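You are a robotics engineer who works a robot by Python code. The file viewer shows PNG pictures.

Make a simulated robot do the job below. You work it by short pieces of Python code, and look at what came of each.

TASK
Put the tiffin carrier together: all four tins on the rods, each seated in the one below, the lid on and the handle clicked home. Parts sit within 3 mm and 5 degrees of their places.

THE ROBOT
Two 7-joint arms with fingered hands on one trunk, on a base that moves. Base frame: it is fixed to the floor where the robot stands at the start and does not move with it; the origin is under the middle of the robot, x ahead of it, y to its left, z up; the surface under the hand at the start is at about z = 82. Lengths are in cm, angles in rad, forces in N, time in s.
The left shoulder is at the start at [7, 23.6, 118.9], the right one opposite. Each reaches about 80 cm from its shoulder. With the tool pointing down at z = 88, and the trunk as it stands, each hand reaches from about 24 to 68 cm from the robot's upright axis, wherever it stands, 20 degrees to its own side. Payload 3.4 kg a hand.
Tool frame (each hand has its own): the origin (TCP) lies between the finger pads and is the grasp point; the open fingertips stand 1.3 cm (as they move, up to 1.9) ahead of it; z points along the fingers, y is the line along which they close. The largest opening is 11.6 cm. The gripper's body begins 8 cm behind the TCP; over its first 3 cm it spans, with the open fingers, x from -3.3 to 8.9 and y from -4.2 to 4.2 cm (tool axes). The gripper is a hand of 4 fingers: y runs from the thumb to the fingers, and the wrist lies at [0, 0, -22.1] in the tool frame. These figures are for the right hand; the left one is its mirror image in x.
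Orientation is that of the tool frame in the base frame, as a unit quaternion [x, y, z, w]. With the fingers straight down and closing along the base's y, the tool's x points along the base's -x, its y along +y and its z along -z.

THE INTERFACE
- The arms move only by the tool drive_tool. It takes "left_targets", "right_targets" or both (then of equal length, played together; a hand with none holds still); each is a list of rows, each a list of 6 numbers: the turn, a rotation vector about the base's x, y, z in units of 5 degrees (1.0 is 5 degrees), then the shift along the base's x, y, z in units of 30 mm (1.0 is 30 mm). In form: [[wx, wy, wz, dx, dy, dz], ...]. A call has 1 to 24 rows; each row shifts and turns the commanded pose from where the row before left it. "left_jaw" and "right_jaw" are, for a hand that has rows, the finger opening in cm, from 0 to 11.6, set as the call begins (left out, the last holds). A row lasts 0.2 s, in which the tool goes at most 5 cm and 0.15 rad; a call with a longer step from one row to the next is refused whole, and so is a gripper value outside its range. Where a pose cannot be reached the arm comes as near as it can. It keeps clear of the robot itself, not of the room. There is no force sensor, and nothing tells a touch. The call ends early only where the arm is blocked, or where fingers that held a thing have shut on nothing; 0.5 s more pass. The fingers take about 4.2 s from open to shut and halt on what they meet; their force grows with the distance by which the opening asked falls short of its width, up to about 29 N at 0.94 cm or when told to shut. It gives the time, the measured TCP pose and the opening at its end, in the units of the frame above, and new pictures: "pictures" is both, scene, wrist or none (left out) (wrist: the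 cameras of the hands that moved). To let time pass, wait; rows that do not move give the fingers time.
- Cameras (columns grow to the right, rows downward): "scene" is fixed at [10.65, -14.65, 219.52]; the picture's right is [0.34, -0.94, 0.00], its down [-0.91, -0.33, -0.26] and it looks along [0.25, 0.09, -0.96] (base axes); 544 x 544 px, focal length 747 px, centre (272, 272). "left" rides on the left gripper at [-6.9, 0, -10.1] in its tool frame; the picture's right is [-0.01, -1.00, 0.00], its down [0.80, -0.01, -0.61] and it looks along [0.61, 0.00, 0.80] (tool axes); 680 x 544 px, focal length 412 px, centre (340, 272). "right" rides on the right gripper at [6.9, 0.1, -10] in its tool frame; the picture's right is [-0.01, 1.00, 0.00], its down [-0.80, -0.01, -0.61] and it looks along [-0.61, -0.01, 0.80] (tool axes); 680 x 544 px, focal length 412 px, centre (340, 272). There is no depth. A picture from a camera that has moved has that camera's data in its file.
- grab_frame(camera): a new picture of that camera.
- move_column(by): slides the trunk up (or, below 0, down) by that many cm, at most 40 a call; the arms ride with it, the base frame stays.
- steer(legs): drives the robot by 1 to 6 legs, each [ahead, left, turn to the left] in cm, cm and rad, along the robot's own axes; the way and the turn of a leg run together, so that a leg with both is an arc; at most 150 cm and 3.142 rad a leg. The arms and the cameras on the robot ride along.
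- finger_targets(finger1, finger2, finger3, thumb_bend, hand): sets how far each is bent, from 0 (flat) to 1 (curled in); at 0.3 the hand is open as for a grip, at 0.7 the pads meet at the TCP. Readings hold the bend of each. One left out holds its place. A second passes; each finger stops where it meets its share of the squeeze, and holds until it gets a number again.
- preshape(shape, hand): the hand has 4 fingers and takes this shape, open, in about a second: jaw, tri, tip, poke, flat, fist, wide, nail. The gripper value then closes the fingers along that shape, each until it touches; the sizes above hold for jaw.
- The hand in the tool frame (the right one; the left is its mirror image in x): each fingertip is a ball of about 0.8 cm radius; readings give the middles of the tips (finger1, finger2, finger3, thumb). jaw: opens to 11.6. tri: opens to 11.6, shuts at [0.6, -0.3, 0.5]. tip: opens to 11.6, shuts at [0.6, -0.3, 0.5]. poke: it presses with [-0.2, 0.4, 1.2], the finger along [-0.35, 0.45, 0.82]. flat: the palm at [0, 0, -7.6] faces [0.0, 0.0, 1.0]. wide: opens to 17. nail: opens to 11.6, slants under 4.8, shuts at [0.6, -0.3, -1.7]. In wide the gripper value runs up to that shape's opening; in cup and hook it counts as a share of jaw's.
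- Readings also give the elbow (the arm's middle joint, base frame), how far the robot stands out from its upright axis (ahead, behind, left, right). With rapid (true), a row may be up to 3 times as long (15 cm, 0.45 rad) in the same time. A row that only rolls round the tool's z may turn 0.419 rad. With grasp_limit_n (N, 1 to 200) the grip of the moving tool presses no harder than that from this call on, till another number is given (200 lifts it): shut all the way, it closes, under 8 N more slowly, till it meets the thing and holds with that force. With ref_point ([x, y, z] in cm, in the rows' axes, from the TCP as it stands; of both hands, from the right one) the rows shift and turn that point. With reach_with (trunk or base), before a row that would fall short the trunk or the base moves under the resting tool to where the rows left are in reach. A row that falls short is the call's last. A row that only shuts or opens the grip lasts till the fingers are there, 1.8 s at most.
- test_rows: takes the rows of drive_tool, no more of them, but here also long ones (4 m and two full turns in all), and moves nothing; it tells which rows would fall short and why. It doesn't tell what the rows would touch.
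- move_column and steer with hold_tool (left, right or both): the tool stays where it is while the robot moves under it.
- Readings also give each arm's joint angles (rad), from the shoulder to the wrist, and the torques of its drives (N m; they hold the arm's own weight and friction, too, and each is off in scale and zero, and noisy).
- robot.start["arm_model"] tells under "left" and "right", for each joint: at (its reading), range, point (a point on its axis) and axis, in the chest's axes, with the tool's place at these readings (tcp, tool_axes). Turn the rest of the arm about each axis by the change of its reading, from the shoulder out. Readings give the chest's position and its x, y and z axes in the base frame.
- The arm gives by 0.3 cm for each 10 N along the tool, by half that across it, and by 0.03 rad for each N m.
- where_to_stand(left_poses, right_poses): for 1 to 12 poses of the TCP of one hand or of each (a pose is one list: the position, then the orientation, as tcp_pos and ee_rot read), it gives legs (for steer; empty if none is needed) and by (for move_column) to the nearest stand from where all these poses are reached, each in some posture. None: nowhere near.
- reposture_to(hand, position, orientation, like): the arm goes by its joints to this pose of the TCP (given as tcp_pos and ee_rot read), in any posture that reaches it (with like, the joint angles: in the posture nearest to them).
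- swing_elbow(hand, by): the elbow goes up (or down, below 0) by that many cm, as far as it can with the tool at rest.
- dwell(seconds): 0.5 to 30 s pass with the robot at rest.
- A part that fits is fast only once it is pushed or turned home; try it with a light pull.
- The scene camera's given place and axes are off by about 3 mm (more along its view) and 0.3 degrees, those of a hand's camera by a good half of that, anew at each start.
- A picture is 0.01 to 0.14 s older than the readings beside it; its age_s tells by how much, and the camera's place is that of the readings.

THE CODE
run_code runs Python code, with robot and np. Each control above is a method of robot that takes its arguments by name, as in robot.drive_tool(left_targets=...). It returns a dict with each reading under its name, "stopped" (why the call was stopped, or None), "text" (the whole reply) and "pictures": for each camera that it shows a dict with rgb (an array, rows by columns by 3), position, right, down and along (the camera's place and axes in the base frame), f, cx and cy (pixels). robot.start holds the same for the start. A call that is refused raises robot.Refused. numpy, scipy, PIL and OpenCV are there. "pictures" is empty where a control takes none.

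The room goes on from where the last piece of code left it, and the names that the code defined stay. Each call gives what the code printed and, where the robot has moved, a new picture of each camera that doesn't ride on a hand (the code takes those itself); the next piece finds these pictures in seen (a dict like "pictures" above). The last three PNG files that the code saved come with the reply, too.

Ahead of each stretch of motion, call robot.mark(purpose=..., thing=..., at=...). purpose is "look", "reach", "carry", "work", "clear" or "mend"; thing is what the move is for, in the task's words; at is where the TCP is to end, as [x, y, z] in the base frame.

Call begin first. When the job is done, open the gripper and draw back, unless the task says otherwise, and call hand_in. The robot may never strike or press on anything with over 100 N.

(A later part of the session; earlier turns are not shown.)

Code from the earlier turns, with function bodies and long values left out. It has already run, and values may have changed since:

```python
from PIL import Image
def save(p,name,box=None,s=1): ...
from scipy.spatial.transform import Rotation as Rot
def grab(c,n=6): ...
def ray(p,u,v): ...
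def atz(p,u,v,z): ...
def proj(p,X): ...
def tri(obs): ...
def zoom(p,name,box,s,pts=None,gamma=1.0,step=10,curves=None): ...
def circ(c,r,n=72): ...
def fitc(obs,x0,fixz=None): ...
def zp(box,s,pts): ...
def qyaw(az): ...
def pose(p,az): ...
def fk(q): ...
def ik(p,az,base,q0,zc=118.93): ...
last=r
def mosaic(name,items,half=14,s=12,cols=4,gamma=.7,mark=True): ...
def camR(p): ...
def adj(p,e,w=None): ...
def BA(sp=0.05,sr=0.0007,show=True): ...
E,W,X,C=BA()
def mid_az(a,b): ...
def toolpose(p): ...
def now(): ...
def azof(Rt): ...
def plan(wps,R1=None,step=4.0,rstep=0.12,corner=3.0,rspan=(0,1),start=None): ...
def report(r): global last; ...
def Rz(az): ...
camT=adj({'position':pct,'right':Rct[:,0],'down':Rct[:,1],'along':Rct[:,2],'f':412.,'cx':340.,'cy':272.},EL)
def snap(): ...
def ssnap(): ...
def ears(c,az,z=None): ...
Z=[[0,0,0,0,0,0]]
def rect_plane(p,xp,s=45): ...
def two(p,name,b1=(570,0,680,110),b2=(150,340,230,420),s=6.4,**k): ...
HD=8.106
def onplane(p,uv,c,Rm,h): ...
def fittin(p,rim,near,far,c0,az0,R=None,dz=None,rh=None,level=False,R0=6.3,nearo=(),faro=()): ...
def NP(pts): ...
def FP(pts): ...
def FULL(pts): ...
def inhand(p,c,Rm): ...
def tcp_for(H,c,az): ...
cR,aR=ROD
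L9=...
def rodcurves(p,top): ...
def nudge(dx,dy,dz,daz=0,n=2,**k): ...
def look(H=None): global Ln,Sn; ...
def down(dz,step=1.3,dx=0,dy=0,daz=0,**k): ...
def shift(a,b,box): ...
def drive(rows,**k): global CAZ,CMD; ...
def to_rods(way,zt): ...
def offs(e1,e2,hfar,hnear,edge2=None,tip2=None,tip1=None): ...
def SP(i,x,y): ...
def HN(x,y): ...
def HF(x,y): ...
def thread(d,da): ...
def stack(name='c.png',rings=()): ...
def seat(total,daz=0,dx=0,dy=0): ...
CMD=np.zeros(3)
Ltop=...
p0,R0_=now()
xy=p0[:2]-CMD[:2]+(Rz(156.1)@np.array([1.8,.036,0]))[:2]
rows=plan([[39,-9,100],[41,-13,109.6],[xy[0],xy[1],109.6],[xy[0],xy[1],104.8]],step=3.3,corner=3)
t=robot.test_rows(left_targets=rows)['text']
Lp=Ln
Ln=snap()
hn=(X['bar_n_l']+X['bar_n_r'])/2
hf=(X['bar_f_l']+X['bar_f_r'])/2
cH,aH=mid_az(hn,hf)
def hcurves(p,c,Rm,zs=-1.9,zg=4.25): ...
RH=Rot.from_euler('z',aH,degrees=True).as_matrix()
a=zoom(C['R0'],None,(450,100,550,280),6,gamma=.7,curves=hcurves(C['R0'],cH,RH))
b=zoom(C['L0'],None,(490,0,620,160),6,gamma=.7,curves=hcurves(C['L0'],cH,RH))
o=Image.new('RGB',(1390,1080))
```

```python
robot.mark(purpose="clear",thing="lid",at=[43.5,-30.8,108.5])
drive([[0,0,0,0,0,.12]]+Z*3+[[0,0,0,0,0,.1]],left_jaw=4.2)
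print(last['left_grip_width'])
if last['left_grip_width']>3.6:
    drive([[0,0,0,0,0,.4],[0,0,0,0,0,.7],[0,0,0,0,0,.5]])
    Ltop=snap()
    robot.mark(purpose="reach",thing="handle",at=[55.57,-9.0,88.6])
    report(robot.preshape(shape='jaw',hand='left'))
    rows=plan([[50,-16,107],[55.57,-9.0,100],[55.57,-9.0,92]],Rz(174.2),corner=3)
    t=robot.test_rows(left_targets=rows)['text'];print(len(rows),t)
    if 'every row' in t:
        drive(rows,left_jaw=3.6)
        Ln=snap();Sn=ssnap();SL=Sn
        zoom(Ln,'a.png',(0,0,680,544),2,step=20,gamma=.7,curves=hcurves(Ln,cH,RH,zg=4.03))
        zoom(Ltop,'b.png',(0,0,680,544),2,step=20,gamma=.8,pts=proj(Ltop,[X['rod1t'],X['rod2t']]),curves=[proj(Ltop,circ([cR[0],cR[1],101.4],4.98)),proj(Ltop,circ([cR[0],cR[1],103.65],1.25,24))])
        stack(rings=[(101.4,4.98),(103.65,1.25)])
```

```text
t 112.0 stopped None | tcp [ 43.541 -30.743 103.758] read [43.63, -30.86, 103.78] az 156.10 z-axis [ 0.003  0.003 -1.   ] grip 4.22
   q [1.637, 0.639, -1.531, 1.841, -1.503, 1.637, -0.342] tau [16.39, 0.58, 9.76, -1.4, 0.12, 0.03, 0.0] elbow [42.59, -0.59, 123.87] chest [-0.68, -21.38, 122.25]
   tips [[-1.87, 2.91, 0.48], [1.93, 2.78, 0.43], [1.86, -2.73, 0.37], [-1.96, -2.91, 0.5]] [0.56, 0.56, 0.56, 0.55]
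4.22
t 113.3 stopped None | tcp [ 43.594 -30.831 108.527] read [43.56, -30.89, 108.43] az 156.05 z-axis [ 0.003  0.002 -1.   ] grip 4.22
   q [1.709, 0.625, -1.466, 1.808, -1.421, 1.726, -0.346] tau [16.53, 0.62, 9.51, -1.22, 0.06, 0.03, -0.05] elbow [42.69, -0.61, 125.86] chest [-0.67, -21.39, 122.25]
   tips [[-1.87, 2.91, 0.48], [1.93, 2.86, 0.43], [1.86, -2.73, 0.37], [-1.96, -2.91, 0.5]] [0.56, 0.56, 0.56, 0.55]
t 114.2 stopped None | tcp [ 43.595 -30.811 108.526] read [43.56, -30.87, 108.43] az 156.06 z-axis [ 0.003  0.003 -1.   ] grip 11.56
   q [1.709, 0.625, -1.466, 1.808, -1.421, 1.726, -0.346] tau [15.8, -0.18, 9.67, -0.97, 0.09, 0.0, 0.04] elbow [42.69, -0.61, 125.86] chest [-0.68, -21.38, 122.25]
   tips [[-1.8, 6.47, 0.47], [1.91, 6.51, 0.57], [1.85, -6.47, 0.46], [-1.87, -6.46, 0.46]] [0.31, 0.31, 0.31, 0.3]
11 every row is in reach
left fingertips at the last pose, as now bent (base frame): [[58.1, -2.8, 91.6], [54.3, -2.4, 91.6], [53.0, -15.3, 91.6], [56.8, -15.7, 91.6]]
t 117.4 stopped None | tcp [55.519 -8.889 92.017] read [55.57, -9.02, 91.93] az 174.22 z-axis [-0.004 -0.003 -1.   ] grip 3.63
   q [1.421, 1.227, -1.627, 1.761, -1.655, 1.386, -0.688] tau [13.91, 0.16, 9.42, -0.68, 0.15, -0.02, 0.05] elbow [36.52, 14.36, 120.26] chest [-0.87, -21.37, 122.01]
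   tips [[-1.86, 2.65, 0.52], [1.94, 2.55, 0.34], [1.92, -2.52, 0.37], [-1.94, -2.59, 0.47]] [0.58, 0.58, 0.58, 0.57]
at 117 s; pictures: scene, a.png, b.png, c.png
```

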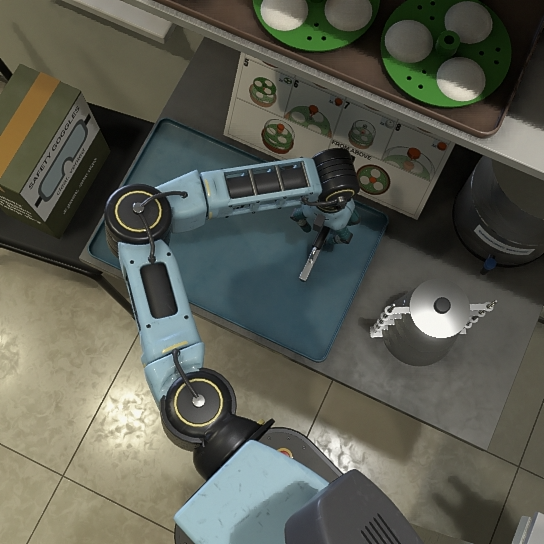

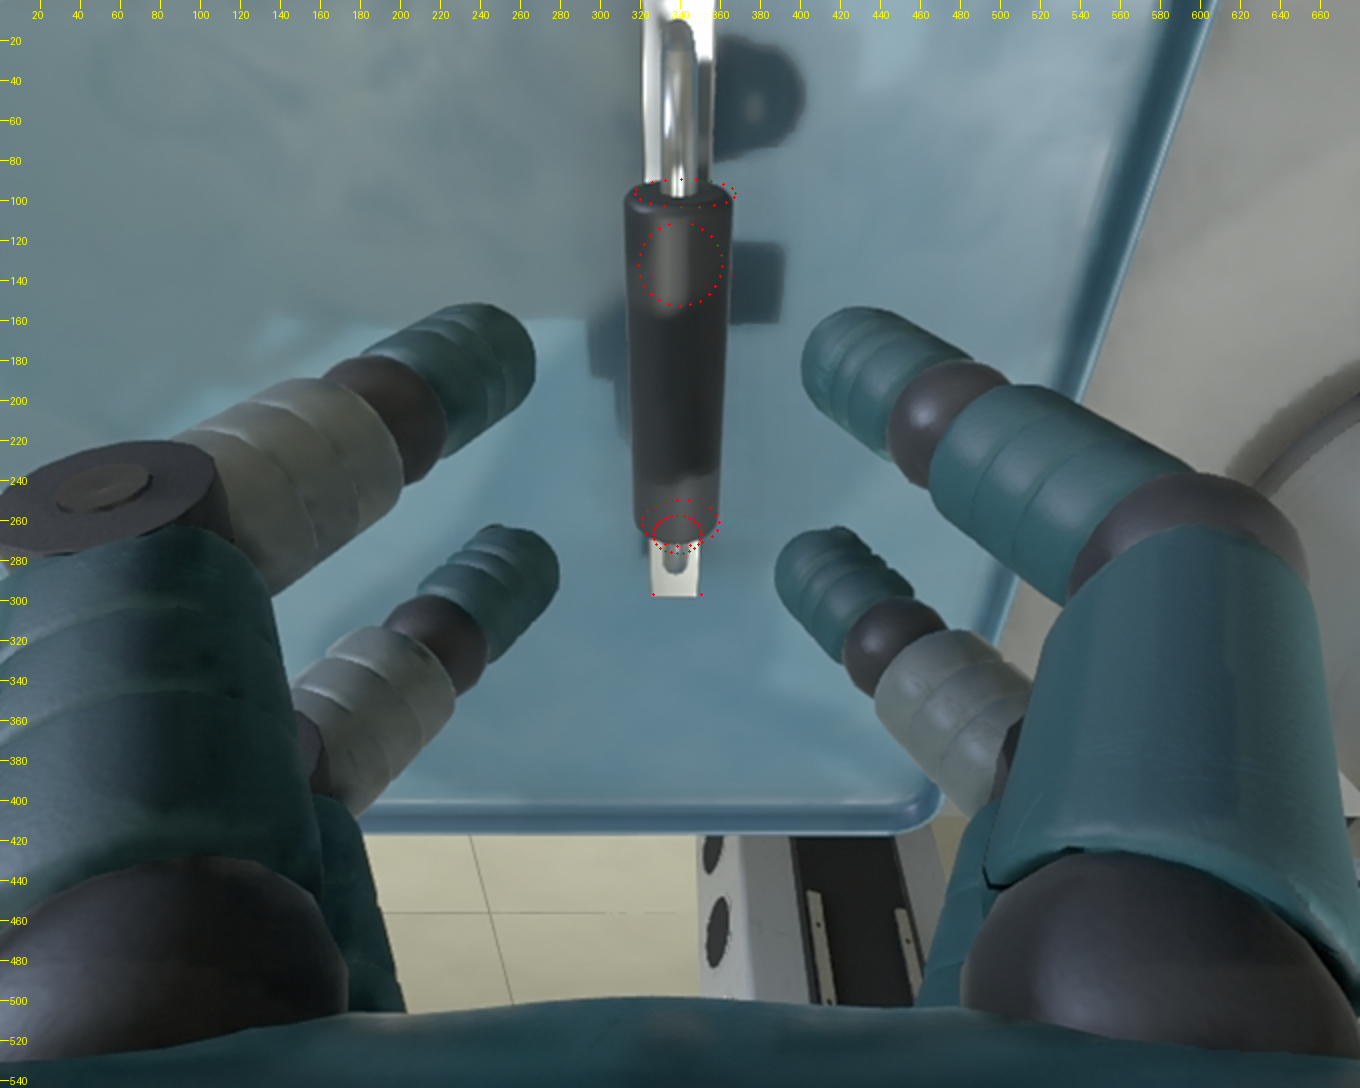

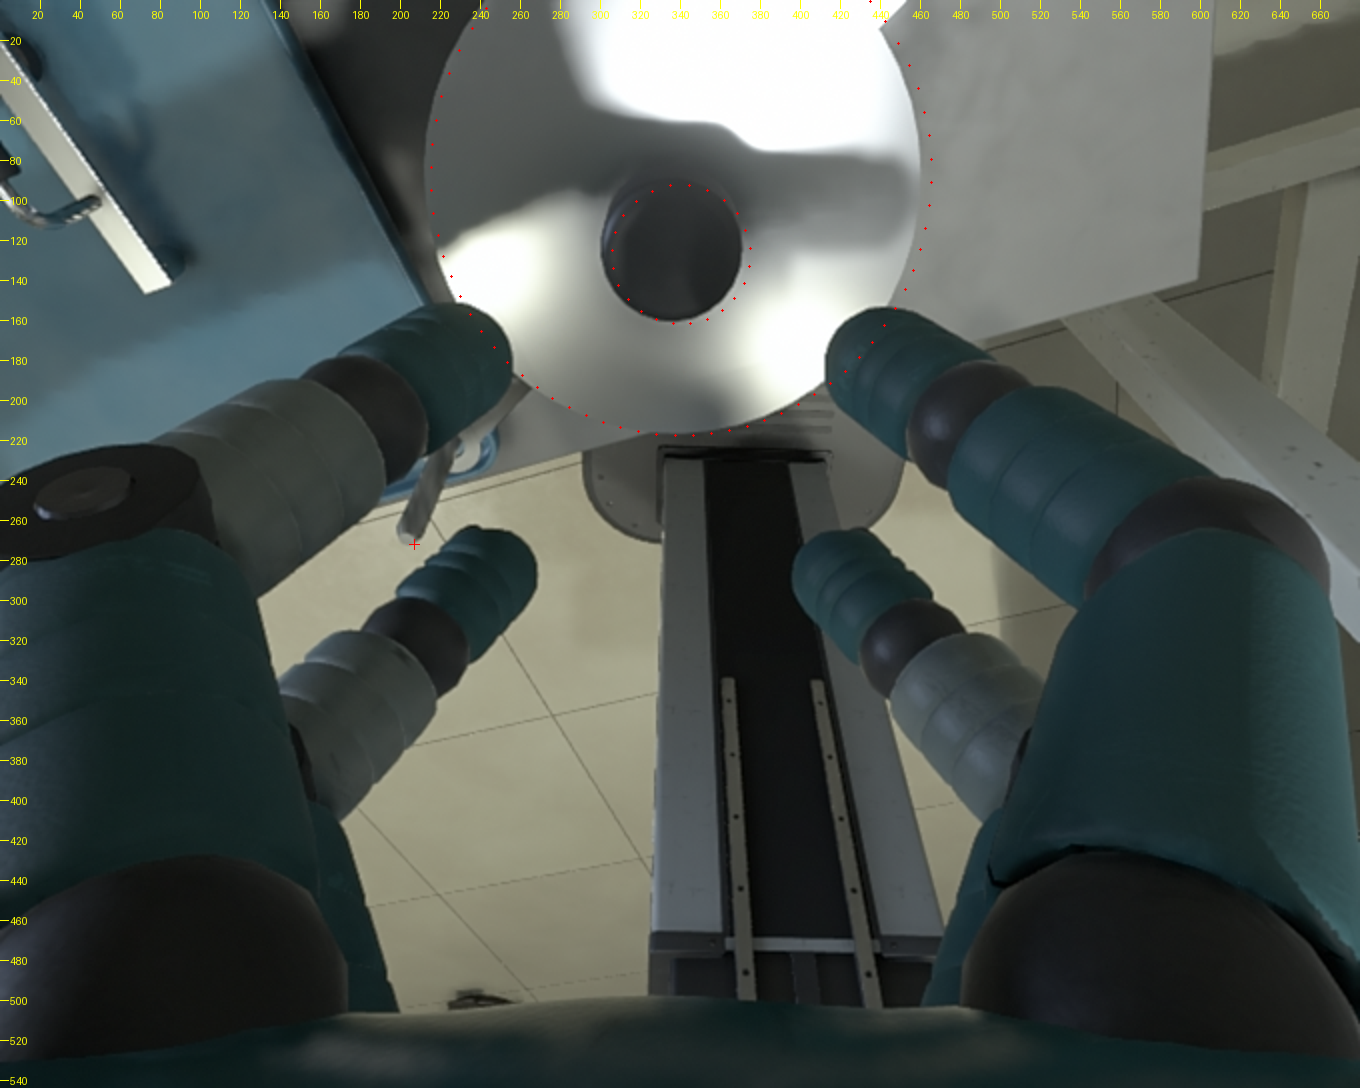

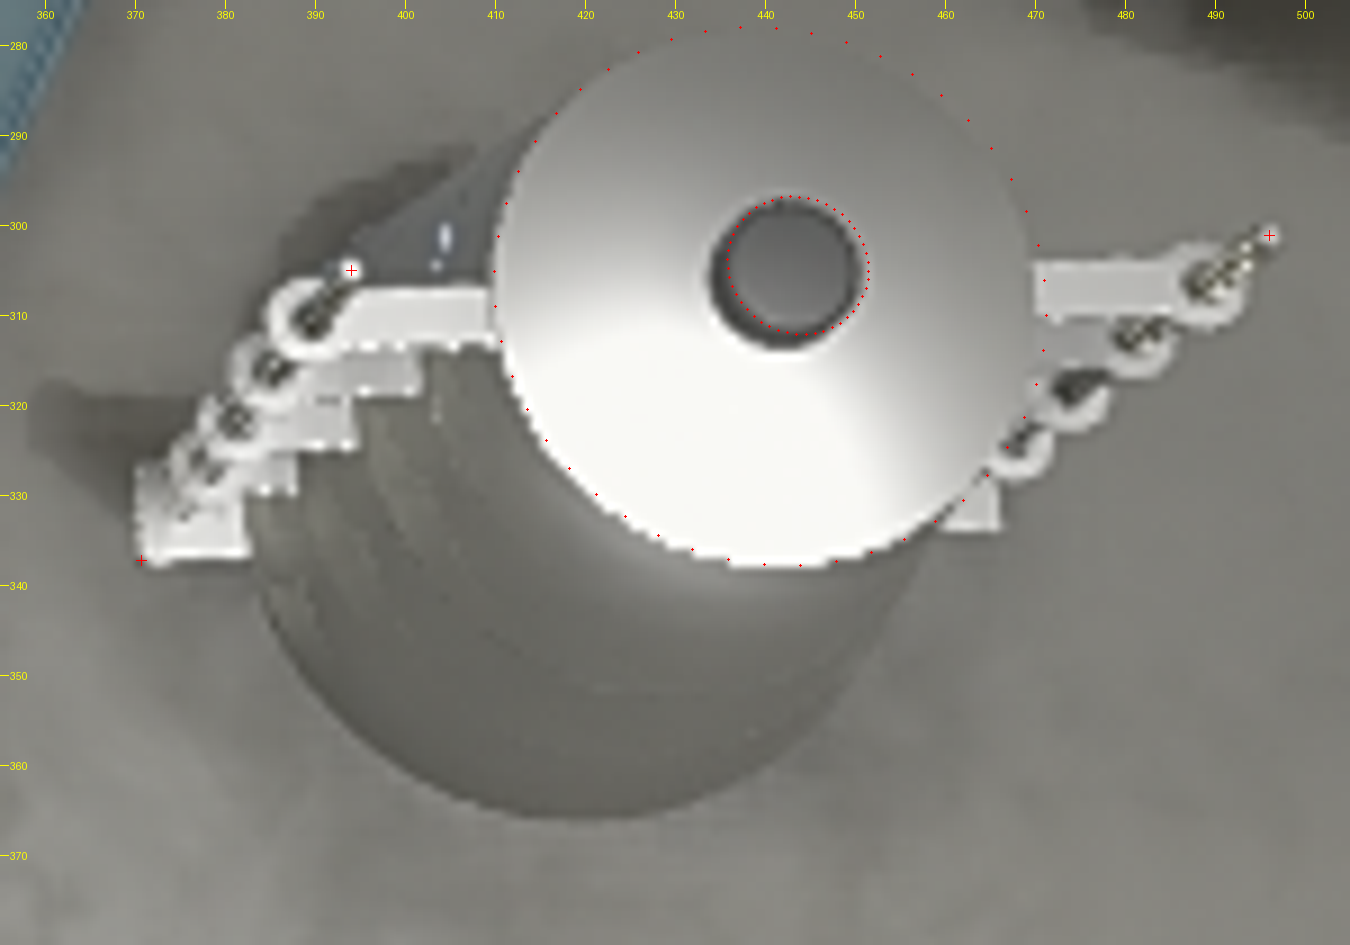

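```python
down(3.38,step=1.4,dy=-.05,dx=.03)
Lp=snap();LH0=Lp
drive(Z,left_jaw=0.0,grasp_limit_n=25)
Lq=snap()
zoom(Lp,'a.png',(200,0,480,380),3.4,step=20,gamma=.6,curves=hcurves(Lp,cH,RH,zg=4.03))
if last['left_grip_width']>1.0:
    robot.mark(purpose="carry",thing="handle",at=[45.3,-31.7,109.3])
    drive([[0,0,0,0,0,.1],[0,0,0,0,0,.25],[0,0,0,-.05,0,.35],[0,0,0,-.1,0,.3]])
    Ln=snap();Sn=ssnap()
    zoom(Ln,'b.png',(200,0,480,380),3.4,step=20,gamma=.6,curves=hcurves(Lp,cH,RH,zg=4.03))
    zoom(Sn,'c.png',(270,170,370,300),8,gamma=.7)
```

```text
t 118.7 stopped None | tcp [55.533 -9.143 88.658] read [55.55, -9.04, 88.68] az 174.22 z-axis [-0.003 -0.004 -1.   ] grip 3.63
   q [1.358, 1.197, -1.649, 1.724, -1.688, 1.309, -0.684] tau [12.38, 0.86, 9.15, -0.81, -0.03, -0.18, -0.06] elbow [36.82, 13.85, 119.39] chest [-0.87, -21.38, 122.01]
   tips [[-1.86, 2.65, 0.52], [1.94, 2.55, 0.34], [1.92, -2.52, 0.37], [-1.94, -2.59, 0.47]] [0.58, 0.58, 0.58, 0.57]
t 120.4 stopped None | tcp [55.533 -9.144 88.651] read [55.56, -9.04, 88.68] az 174.19 z-axis [-0.002 -0.004 -1.   ] grip 1.46
   q [1.358, 1.197, -1.649, 1.724, -1.689, 1.307, -0.684] tau [13.1, 1.87, 9.23, -0.6, 0.08, -0.08, 0.0] elbow [36.84, 13.9, 119.16] chest [-0.87, -21.37, 122.0]
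   tips [[-1.95, 1.44, 0.41], [1.94, 1.34, 0.41], [1.87, -1.33, 0.37], [-1.95, -1.31, 0.44]] [0.66, 0.66, 0.67, 0.66]
t 121.7 stopped None | tcp [55.074 -8.931 91.811] read [55.15, -9.09, 91.64] az 174.11 z-axis [-0.002 -0.004 -1.   ] grip 1.46
   q [1.422, 1.23, -1.648, 1.777, -1.662, 1.367, -0.674] tau [12.94, 0.93, 10.22, -0.62, 0.19, -0.01, -0.09] elbow [36.53, 14.76, 120.27] chest [-0.85, -21.3, 122.25]
   tips [[-1.95, 1.44, 0.41], [1.94, 1.34, 0.41], [1.87, -1.33, 0.37], [-1.95, -1.31, 0.44]] [0.66, 0.66, 0.67, 0.66]
at 122 s; pictures: scene, a.png, b.png, c.png
```

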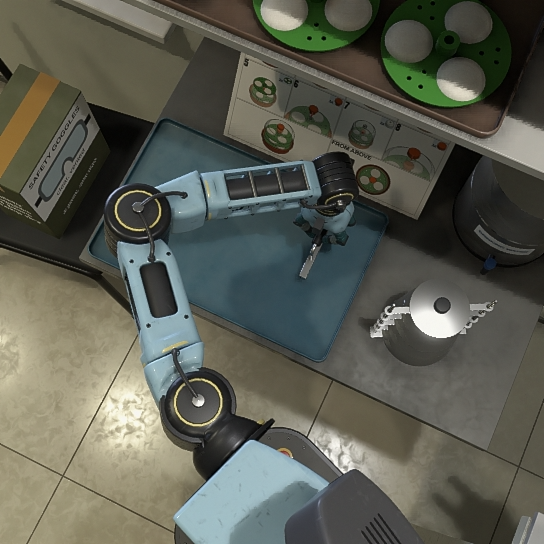

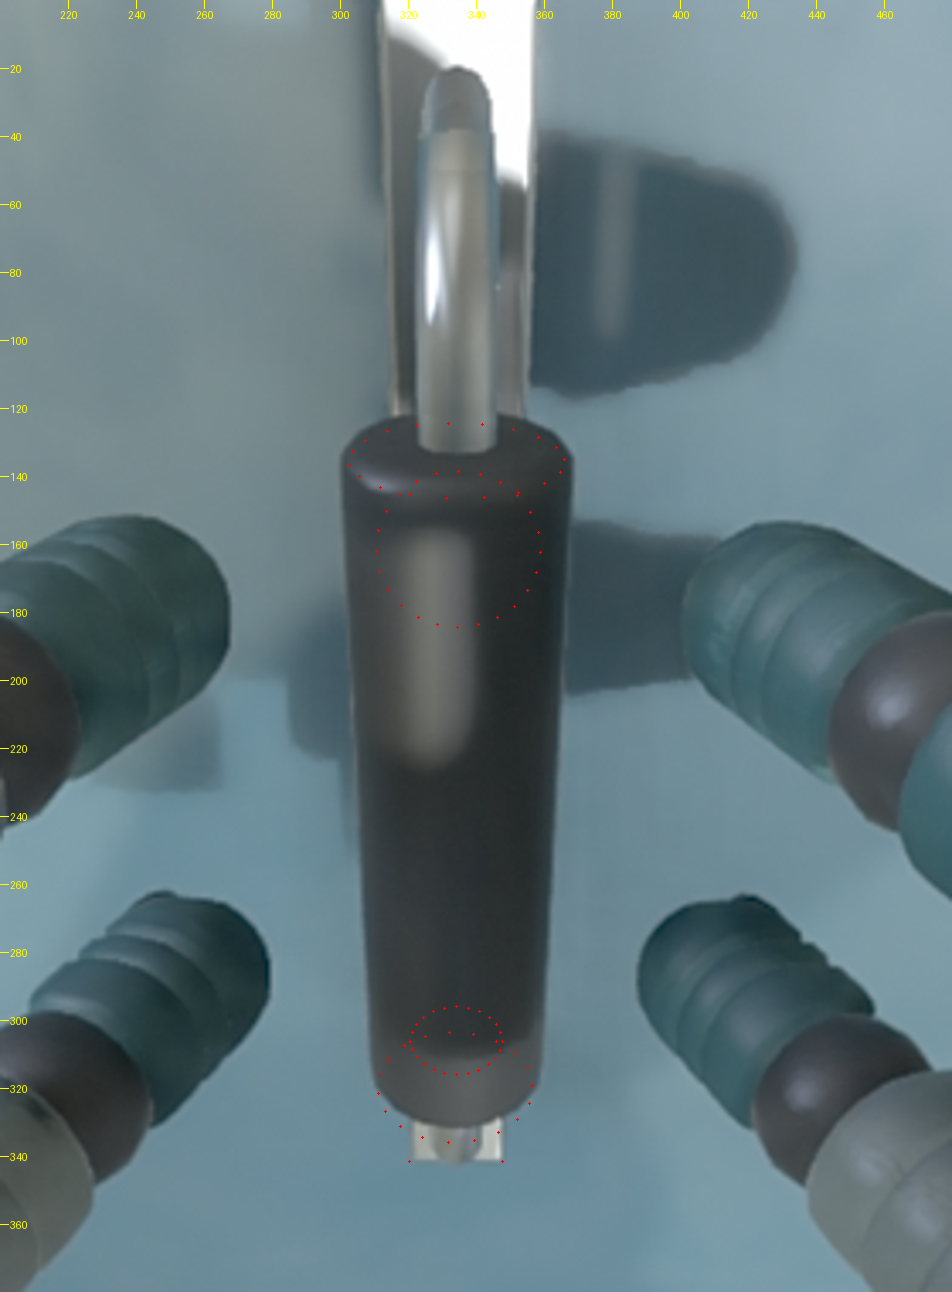

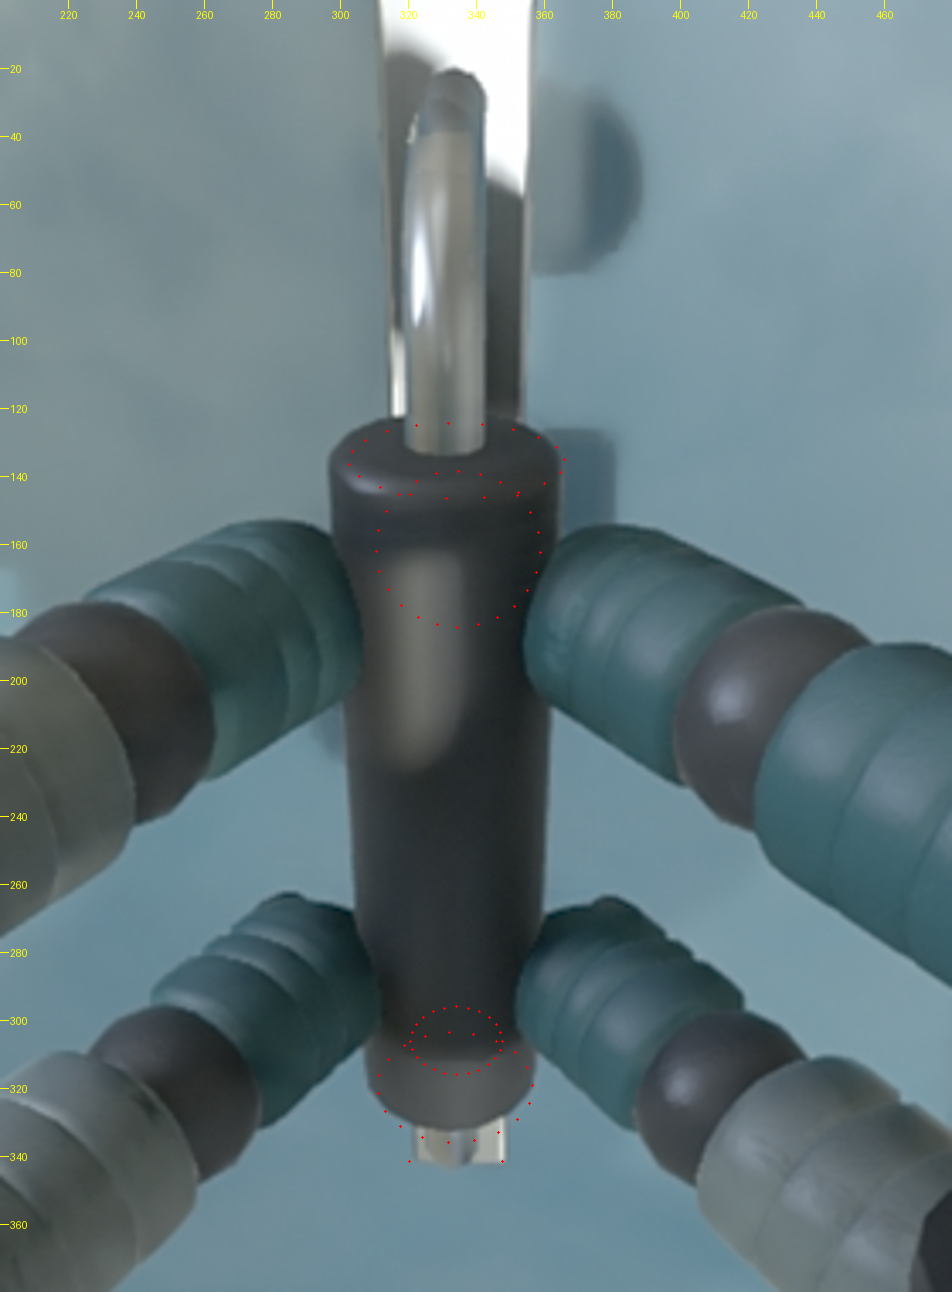

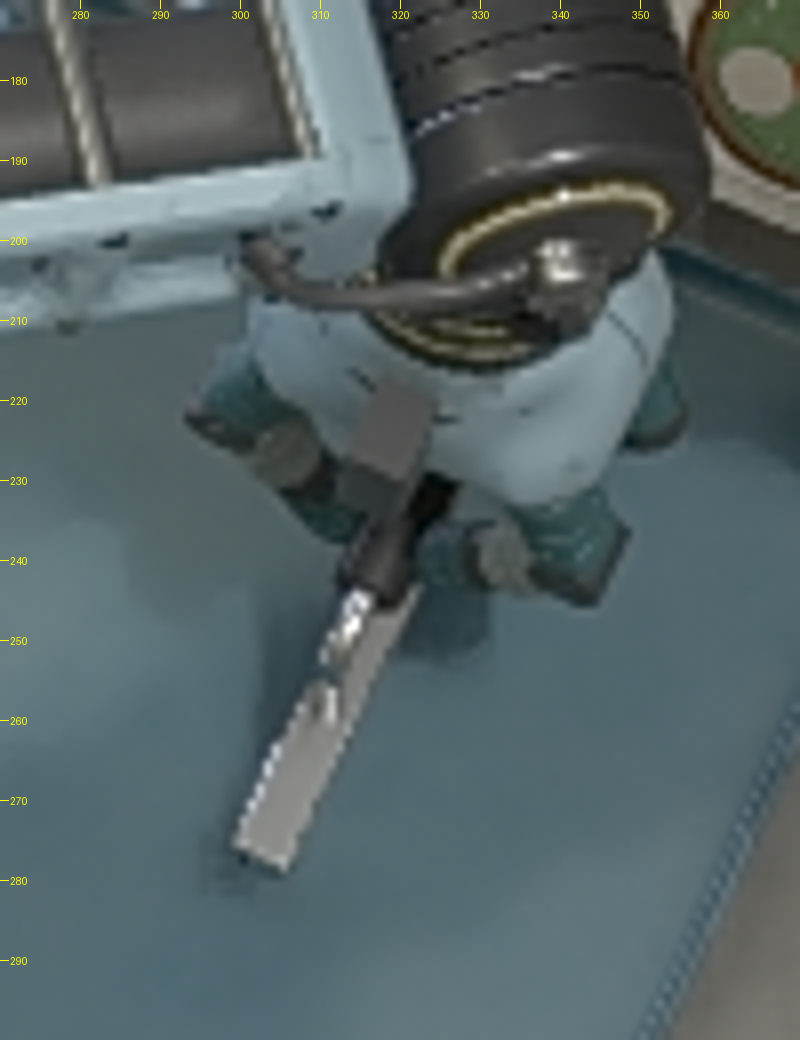

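```python
Lh=Ln
Hc,HR=inhand(LH0,cH,RH);print(Hc,HR)
def ZB(x,y): return (200+x/3.4,y/3.4)
# lateral places in the tool frame: near bar, far bar end, near and far end of the grip
def lat(uv,z): return atz(camT,*uv,z)
b0=[lat(ZB(461,0),4.36),lat(ZB(457.5,1160),4.36),lat(ZB(457,462),.33),lat(ZB(456.5,1075),.33)]
b1=[lat(ZB(457.5,0),4.36),lat(ZB(459,1162),4.36),lat(ZB(445,464),.33),lat(ZB(451,1077),.33)]
print(np.array(b0),np.array(b1))
dy=np.array(b1)[:,1]-np.array(b0)[:,1];xs=np.array(b0)[:,0]
kb=np.polyfit(xs[:2],dy[:2],1);roll=(dy[2:].mean()-kb[1])/4.03;print(kb,np.degrees(roll))
HR2=Rot.from_rotvec([roll,0,kb[0]]).as_matrix()@HR;H=(Hc+[0,kb[1],-.01],HR2);print(H)
pg,Rg=tcp_for(H,cR+[0,0,1.9+.6],aR);print(pg,azof(Rg),Rg[:,2])
pg=pg+[.08,0,0]
rows=plan([[52,-9,100],[46,-10,112.6],[pg[0],pg[1],112.7],pg],Rg,step=3.3,corner=3,rspan=(.05,.75))
t=robot.test_rows(left_targets=rows)['text'];print(len(rows),t)
```

```text
[-0.036  0.114  4.363] [[ 1.     0.001  0.003]
 [ 0.001 -1.    -0.004]
 [ 0.003  0.004 -1.   ]]
[[-5.831  0.097  4.36 ]
 [ 8.704  0.097  4.36 ]
 [-3.249  0.094  0.33 ]
 [ 3.07   0.087  0.33 ]] [[-5.831  0.127  4.36 ]
 [ 8.747  0.074  4.36 ]
 [-3.233  0.183  0.33 ]
 [ 3.098  0.143  0.33 ]]
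[-0.004  0.009] 0.9098287574968685
(array([-0.036,  0.123,  4.353]), array([[ 1.   , -0.003,  0.003],
       [-0.003, -1.   ,  0.012],
       [ 0.003, -0.012, -1.   ]]))
[ 45.126 -31.713 111.503] 111.77552021638998 [ 0.01   0.007 -1.   ]
16 every row is in reach
left fingertips at the last pose, as now bent (base frame): [[47.3, -33.2, 111.0], [45.9, -29.6, 111.0], [43.4, -30.6, 111.0], [44.8, -34.2, 111.0]]
at 122 s; pictures: scene
```

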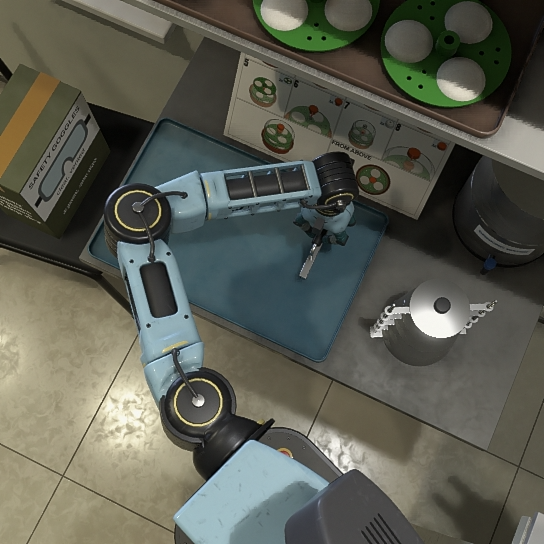

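```python
drive(rows)
def barpts(c,Rm): return np.array([[8.8,.68,0],[8.8,-.68,0],[-8.8,.68,0],[-8.8,-.68,0]])@Rm.T+c
RR=Rot.from_euler('z',aR,degrees=True).as_matrix()
def hlook(z=None):
    global Ln,Sn
    Ln=snap();Sn=ssnap()
    c,Rm=Ln['tp']+Ln['tR']@H[0],Ln['tR']@H[1];print('bar by readings',c-cR,azof(Rm)-aR,Rm[:,2])
    ci=np.array([cR[0],cR[1],z or c[2]])
    o=Image.new('RGB',(1300,600))
    for i,k in enumerate(['rod1t','rod2t']):
        bx=[(381,288,411,318),(485,284,515,314)][i]
        o.paste(zoom(Sn,None,bx,20,pts=list(proj(Sn,barpts(ci,RR)))+[proj(Sn,X[k])],gamma=.7,step=5,curves=[proj(Sn,circ([s*HD,0,-1.9],.7,20)@RR.T+ci) for s in (1,-1)]),(i*650,0))
    o.save('a.png')
    zoom(Ln,'b.png',(140,0,540,380),3.2,step=20,gamma=.7,curves=[proj(Ln,circ([cR[0],cR[1],101.4],4.98)),proj(Ln,barpts(ci,RR))])
    stack()
hlook();print(shift(Lh,Ln,(300,125,360,150)))
```

```text
t 126.1 stopped None | tcp [ 45.225 -31.775 111.431] read [45.21, -31.96, 111.45] az 111.49 z-axis [ 0.011  0.008 -1.   ] grip 1.45
   q [1.749, 0.564, -1.438, 1.684, -1.405, 1.785, -1.176] tau [17.22, 0.54, 9.75, -1.08, 0.09, -0.03, -0.08] elbow [42.64, -2.3, 127.03] chest [-0.82, -21.52, 122.17]
   tips [[-1.95, 1.44, 0.41], [1.94, 1.34, 0.41], [1.87, -1.33, 0.37], [-1.95, -1.31, 0.44]] [0.66, 0.66, 0.67, 0.66]
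bar by readings [ 0.104 -0.059  2.428] -0.2830110194994546 [-0.001 -0.001  1.   ]
(-3, 0, 0.42)
at 126 s; pictures: scene, a.png, b.png, c.png
```

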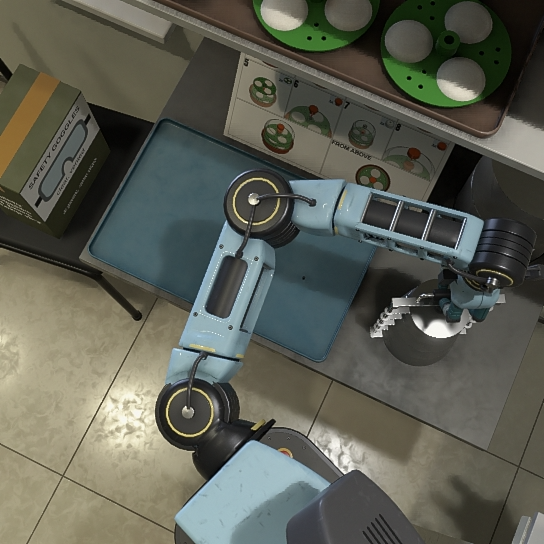

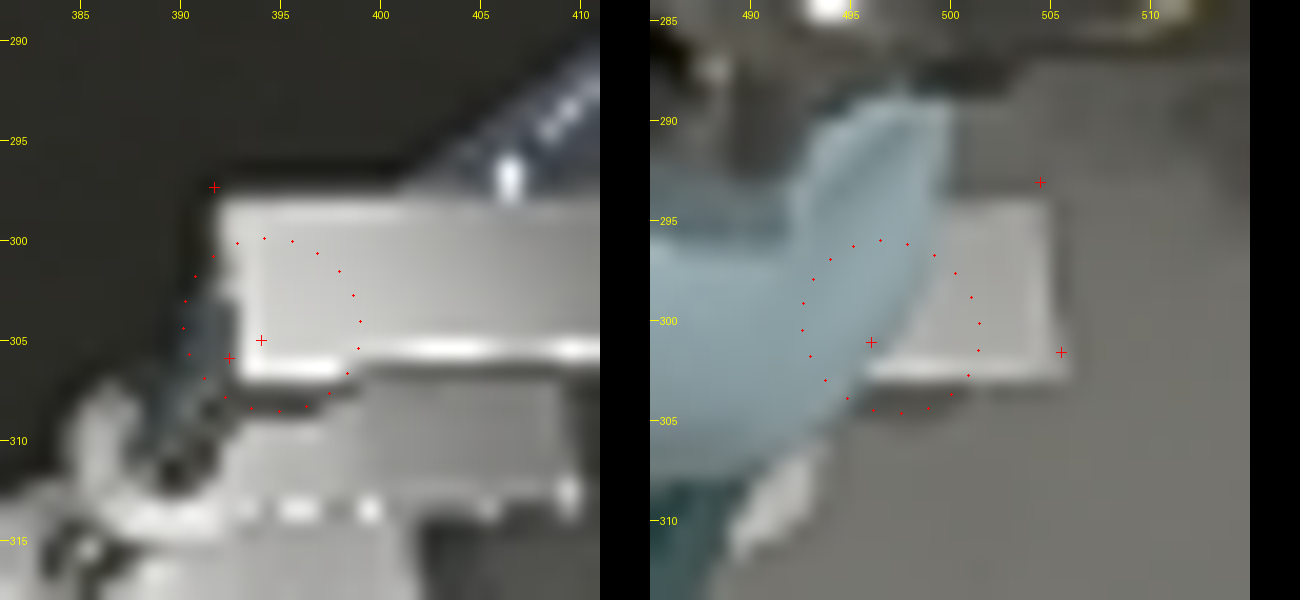

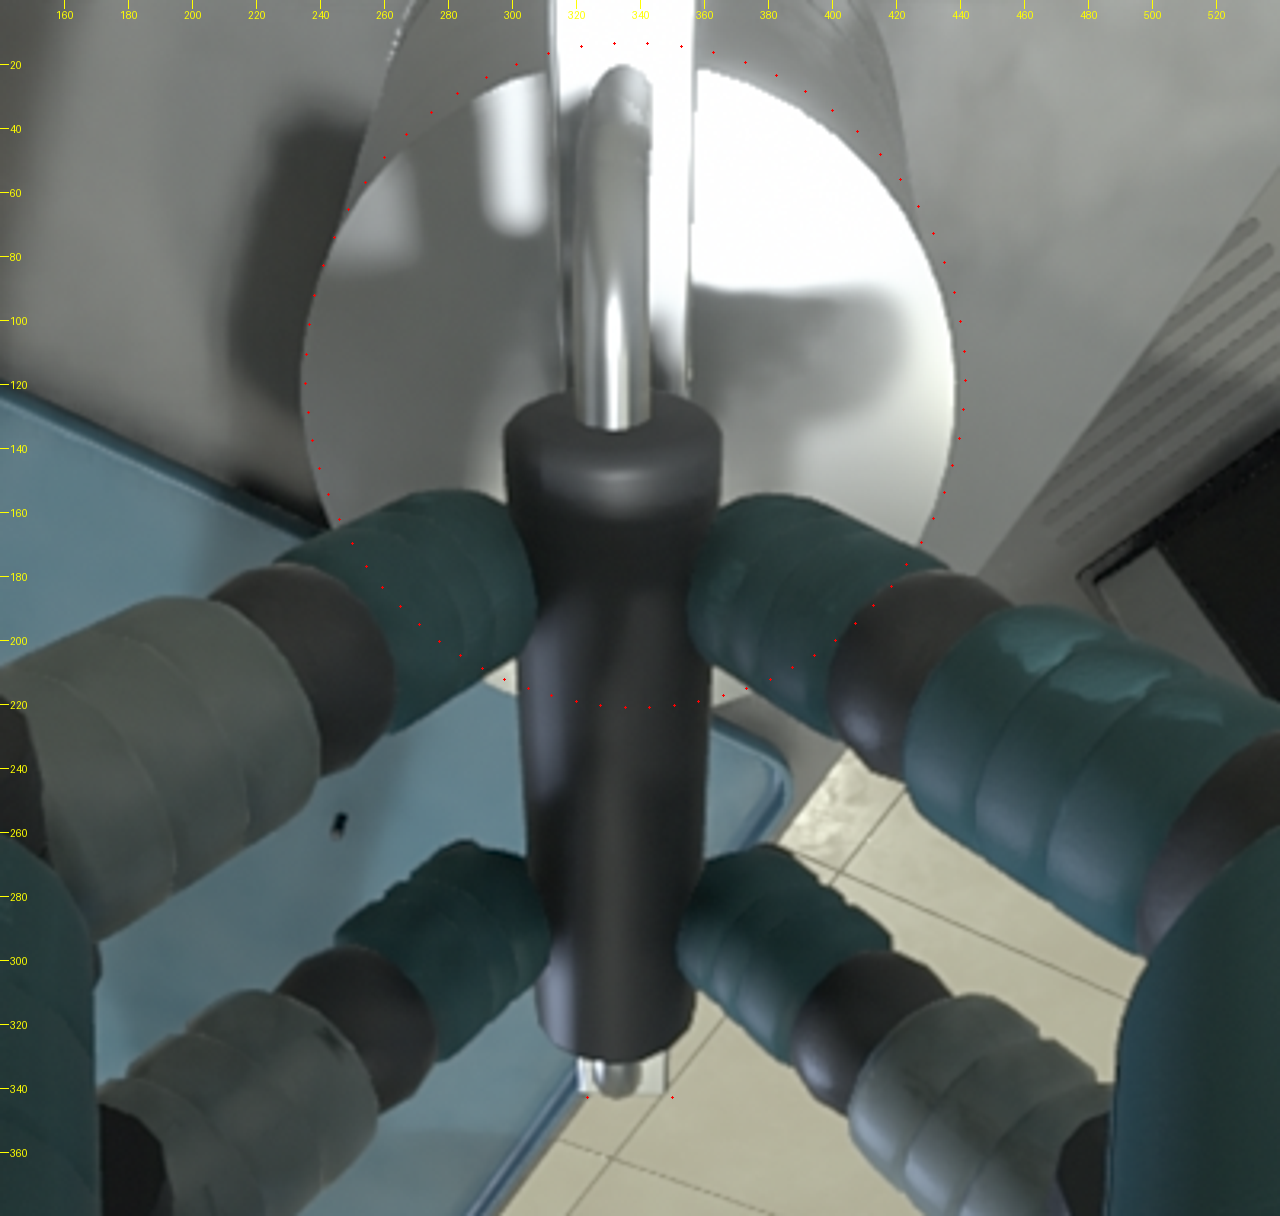

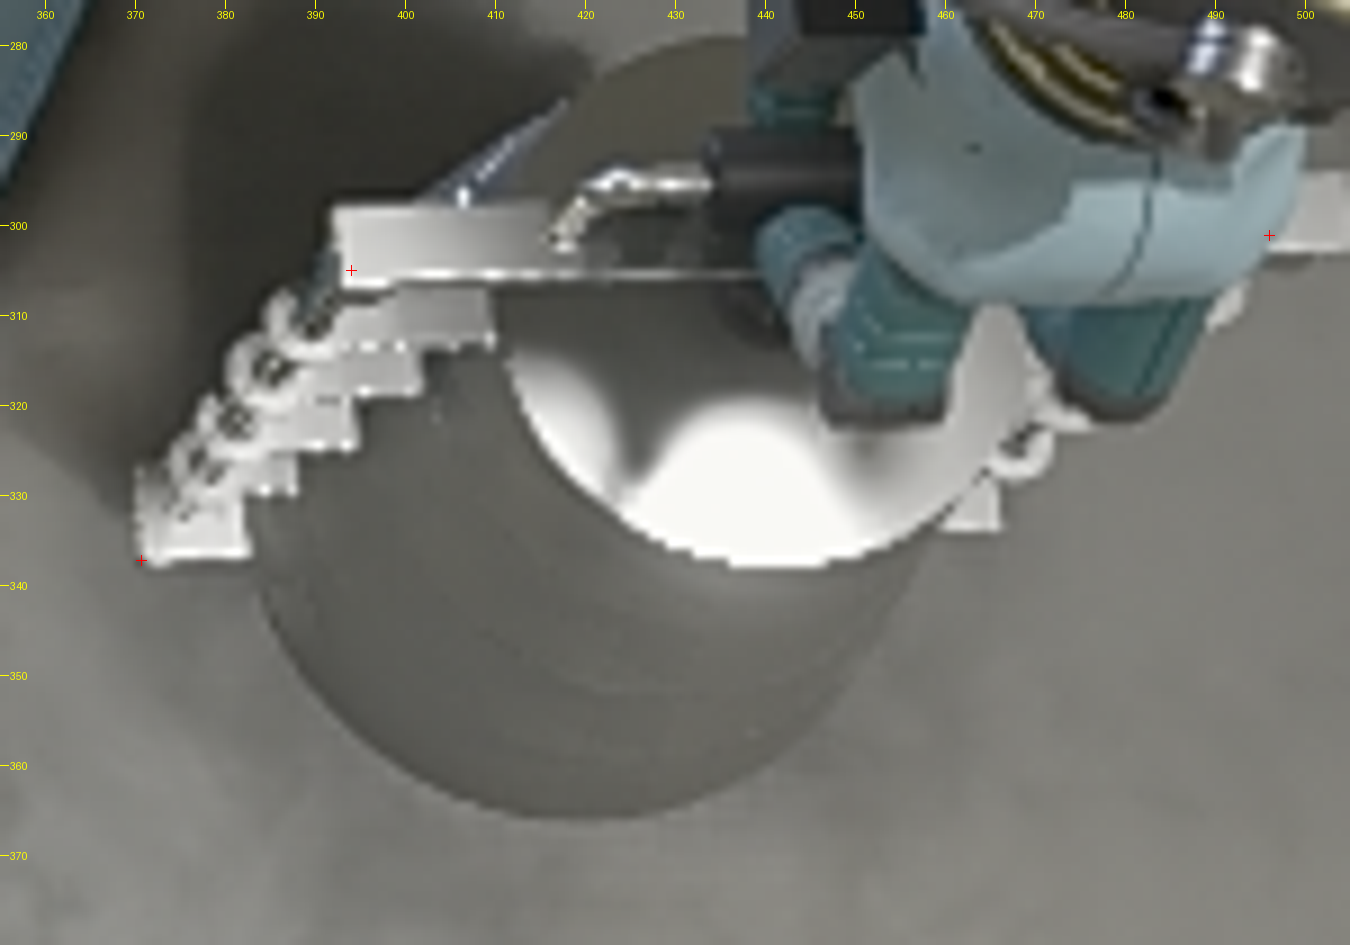

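```python
mosaic('d.png',[(Ln,246,257),(Sn,303.5,277.5),(L9,78,168)],half=14,s=14,cols=3,mark=False)
print(tri([(Ln,246,257),(Sn,303.5,277.5)]),cH+RH[:,0]*HD)
nudge(.03,.16,-.35,.2,n=2)
hlook()
im=Image.open('d.png');a=Image.open('a.png');o=Image.new('RGB',(1300,1000));o.paste(a,(0,0));o.paste(im,(0,602));o.save('a.png')
```

```text
(array([47.595, -8.141, 82.88 ]), [array([ 0.27, -0.03]), array([-0.  , -0.16])]) [47.503 -8.228 84.294]
t 127.0 stopped None | tcp [ 45.418 -31.692 111.083] read [45.32, -31.81, 111.22] az 112.05 z-axis [ 0.01   0.007 -1.   ] grip 1.45
   q [1.744, 0.572, -1.442, 1.689, -1.408, 1.782, -1.171] tau [16.37, 0.28, 9.3, -0.91, 0.08, -0.11, 0.01] elbow [42.52, -1.97, 126.56] chest [-0.82, -21.52, 122.17]
   tips [[-1.95, 1.44, 0.41], [1.94, 1.34, 0.41], [1.87, -1.33, 0.37], [-1.95, -1.31, 0.44]] [0.66, 0.66, 0.67, 0.66]
bar by readings [0.29  0.024 2.08 ] 0.2774291078341662 [ 0.    -0.001  1.   ]
at 127 s; pictures: scene, b.png, c.png, a.png
```

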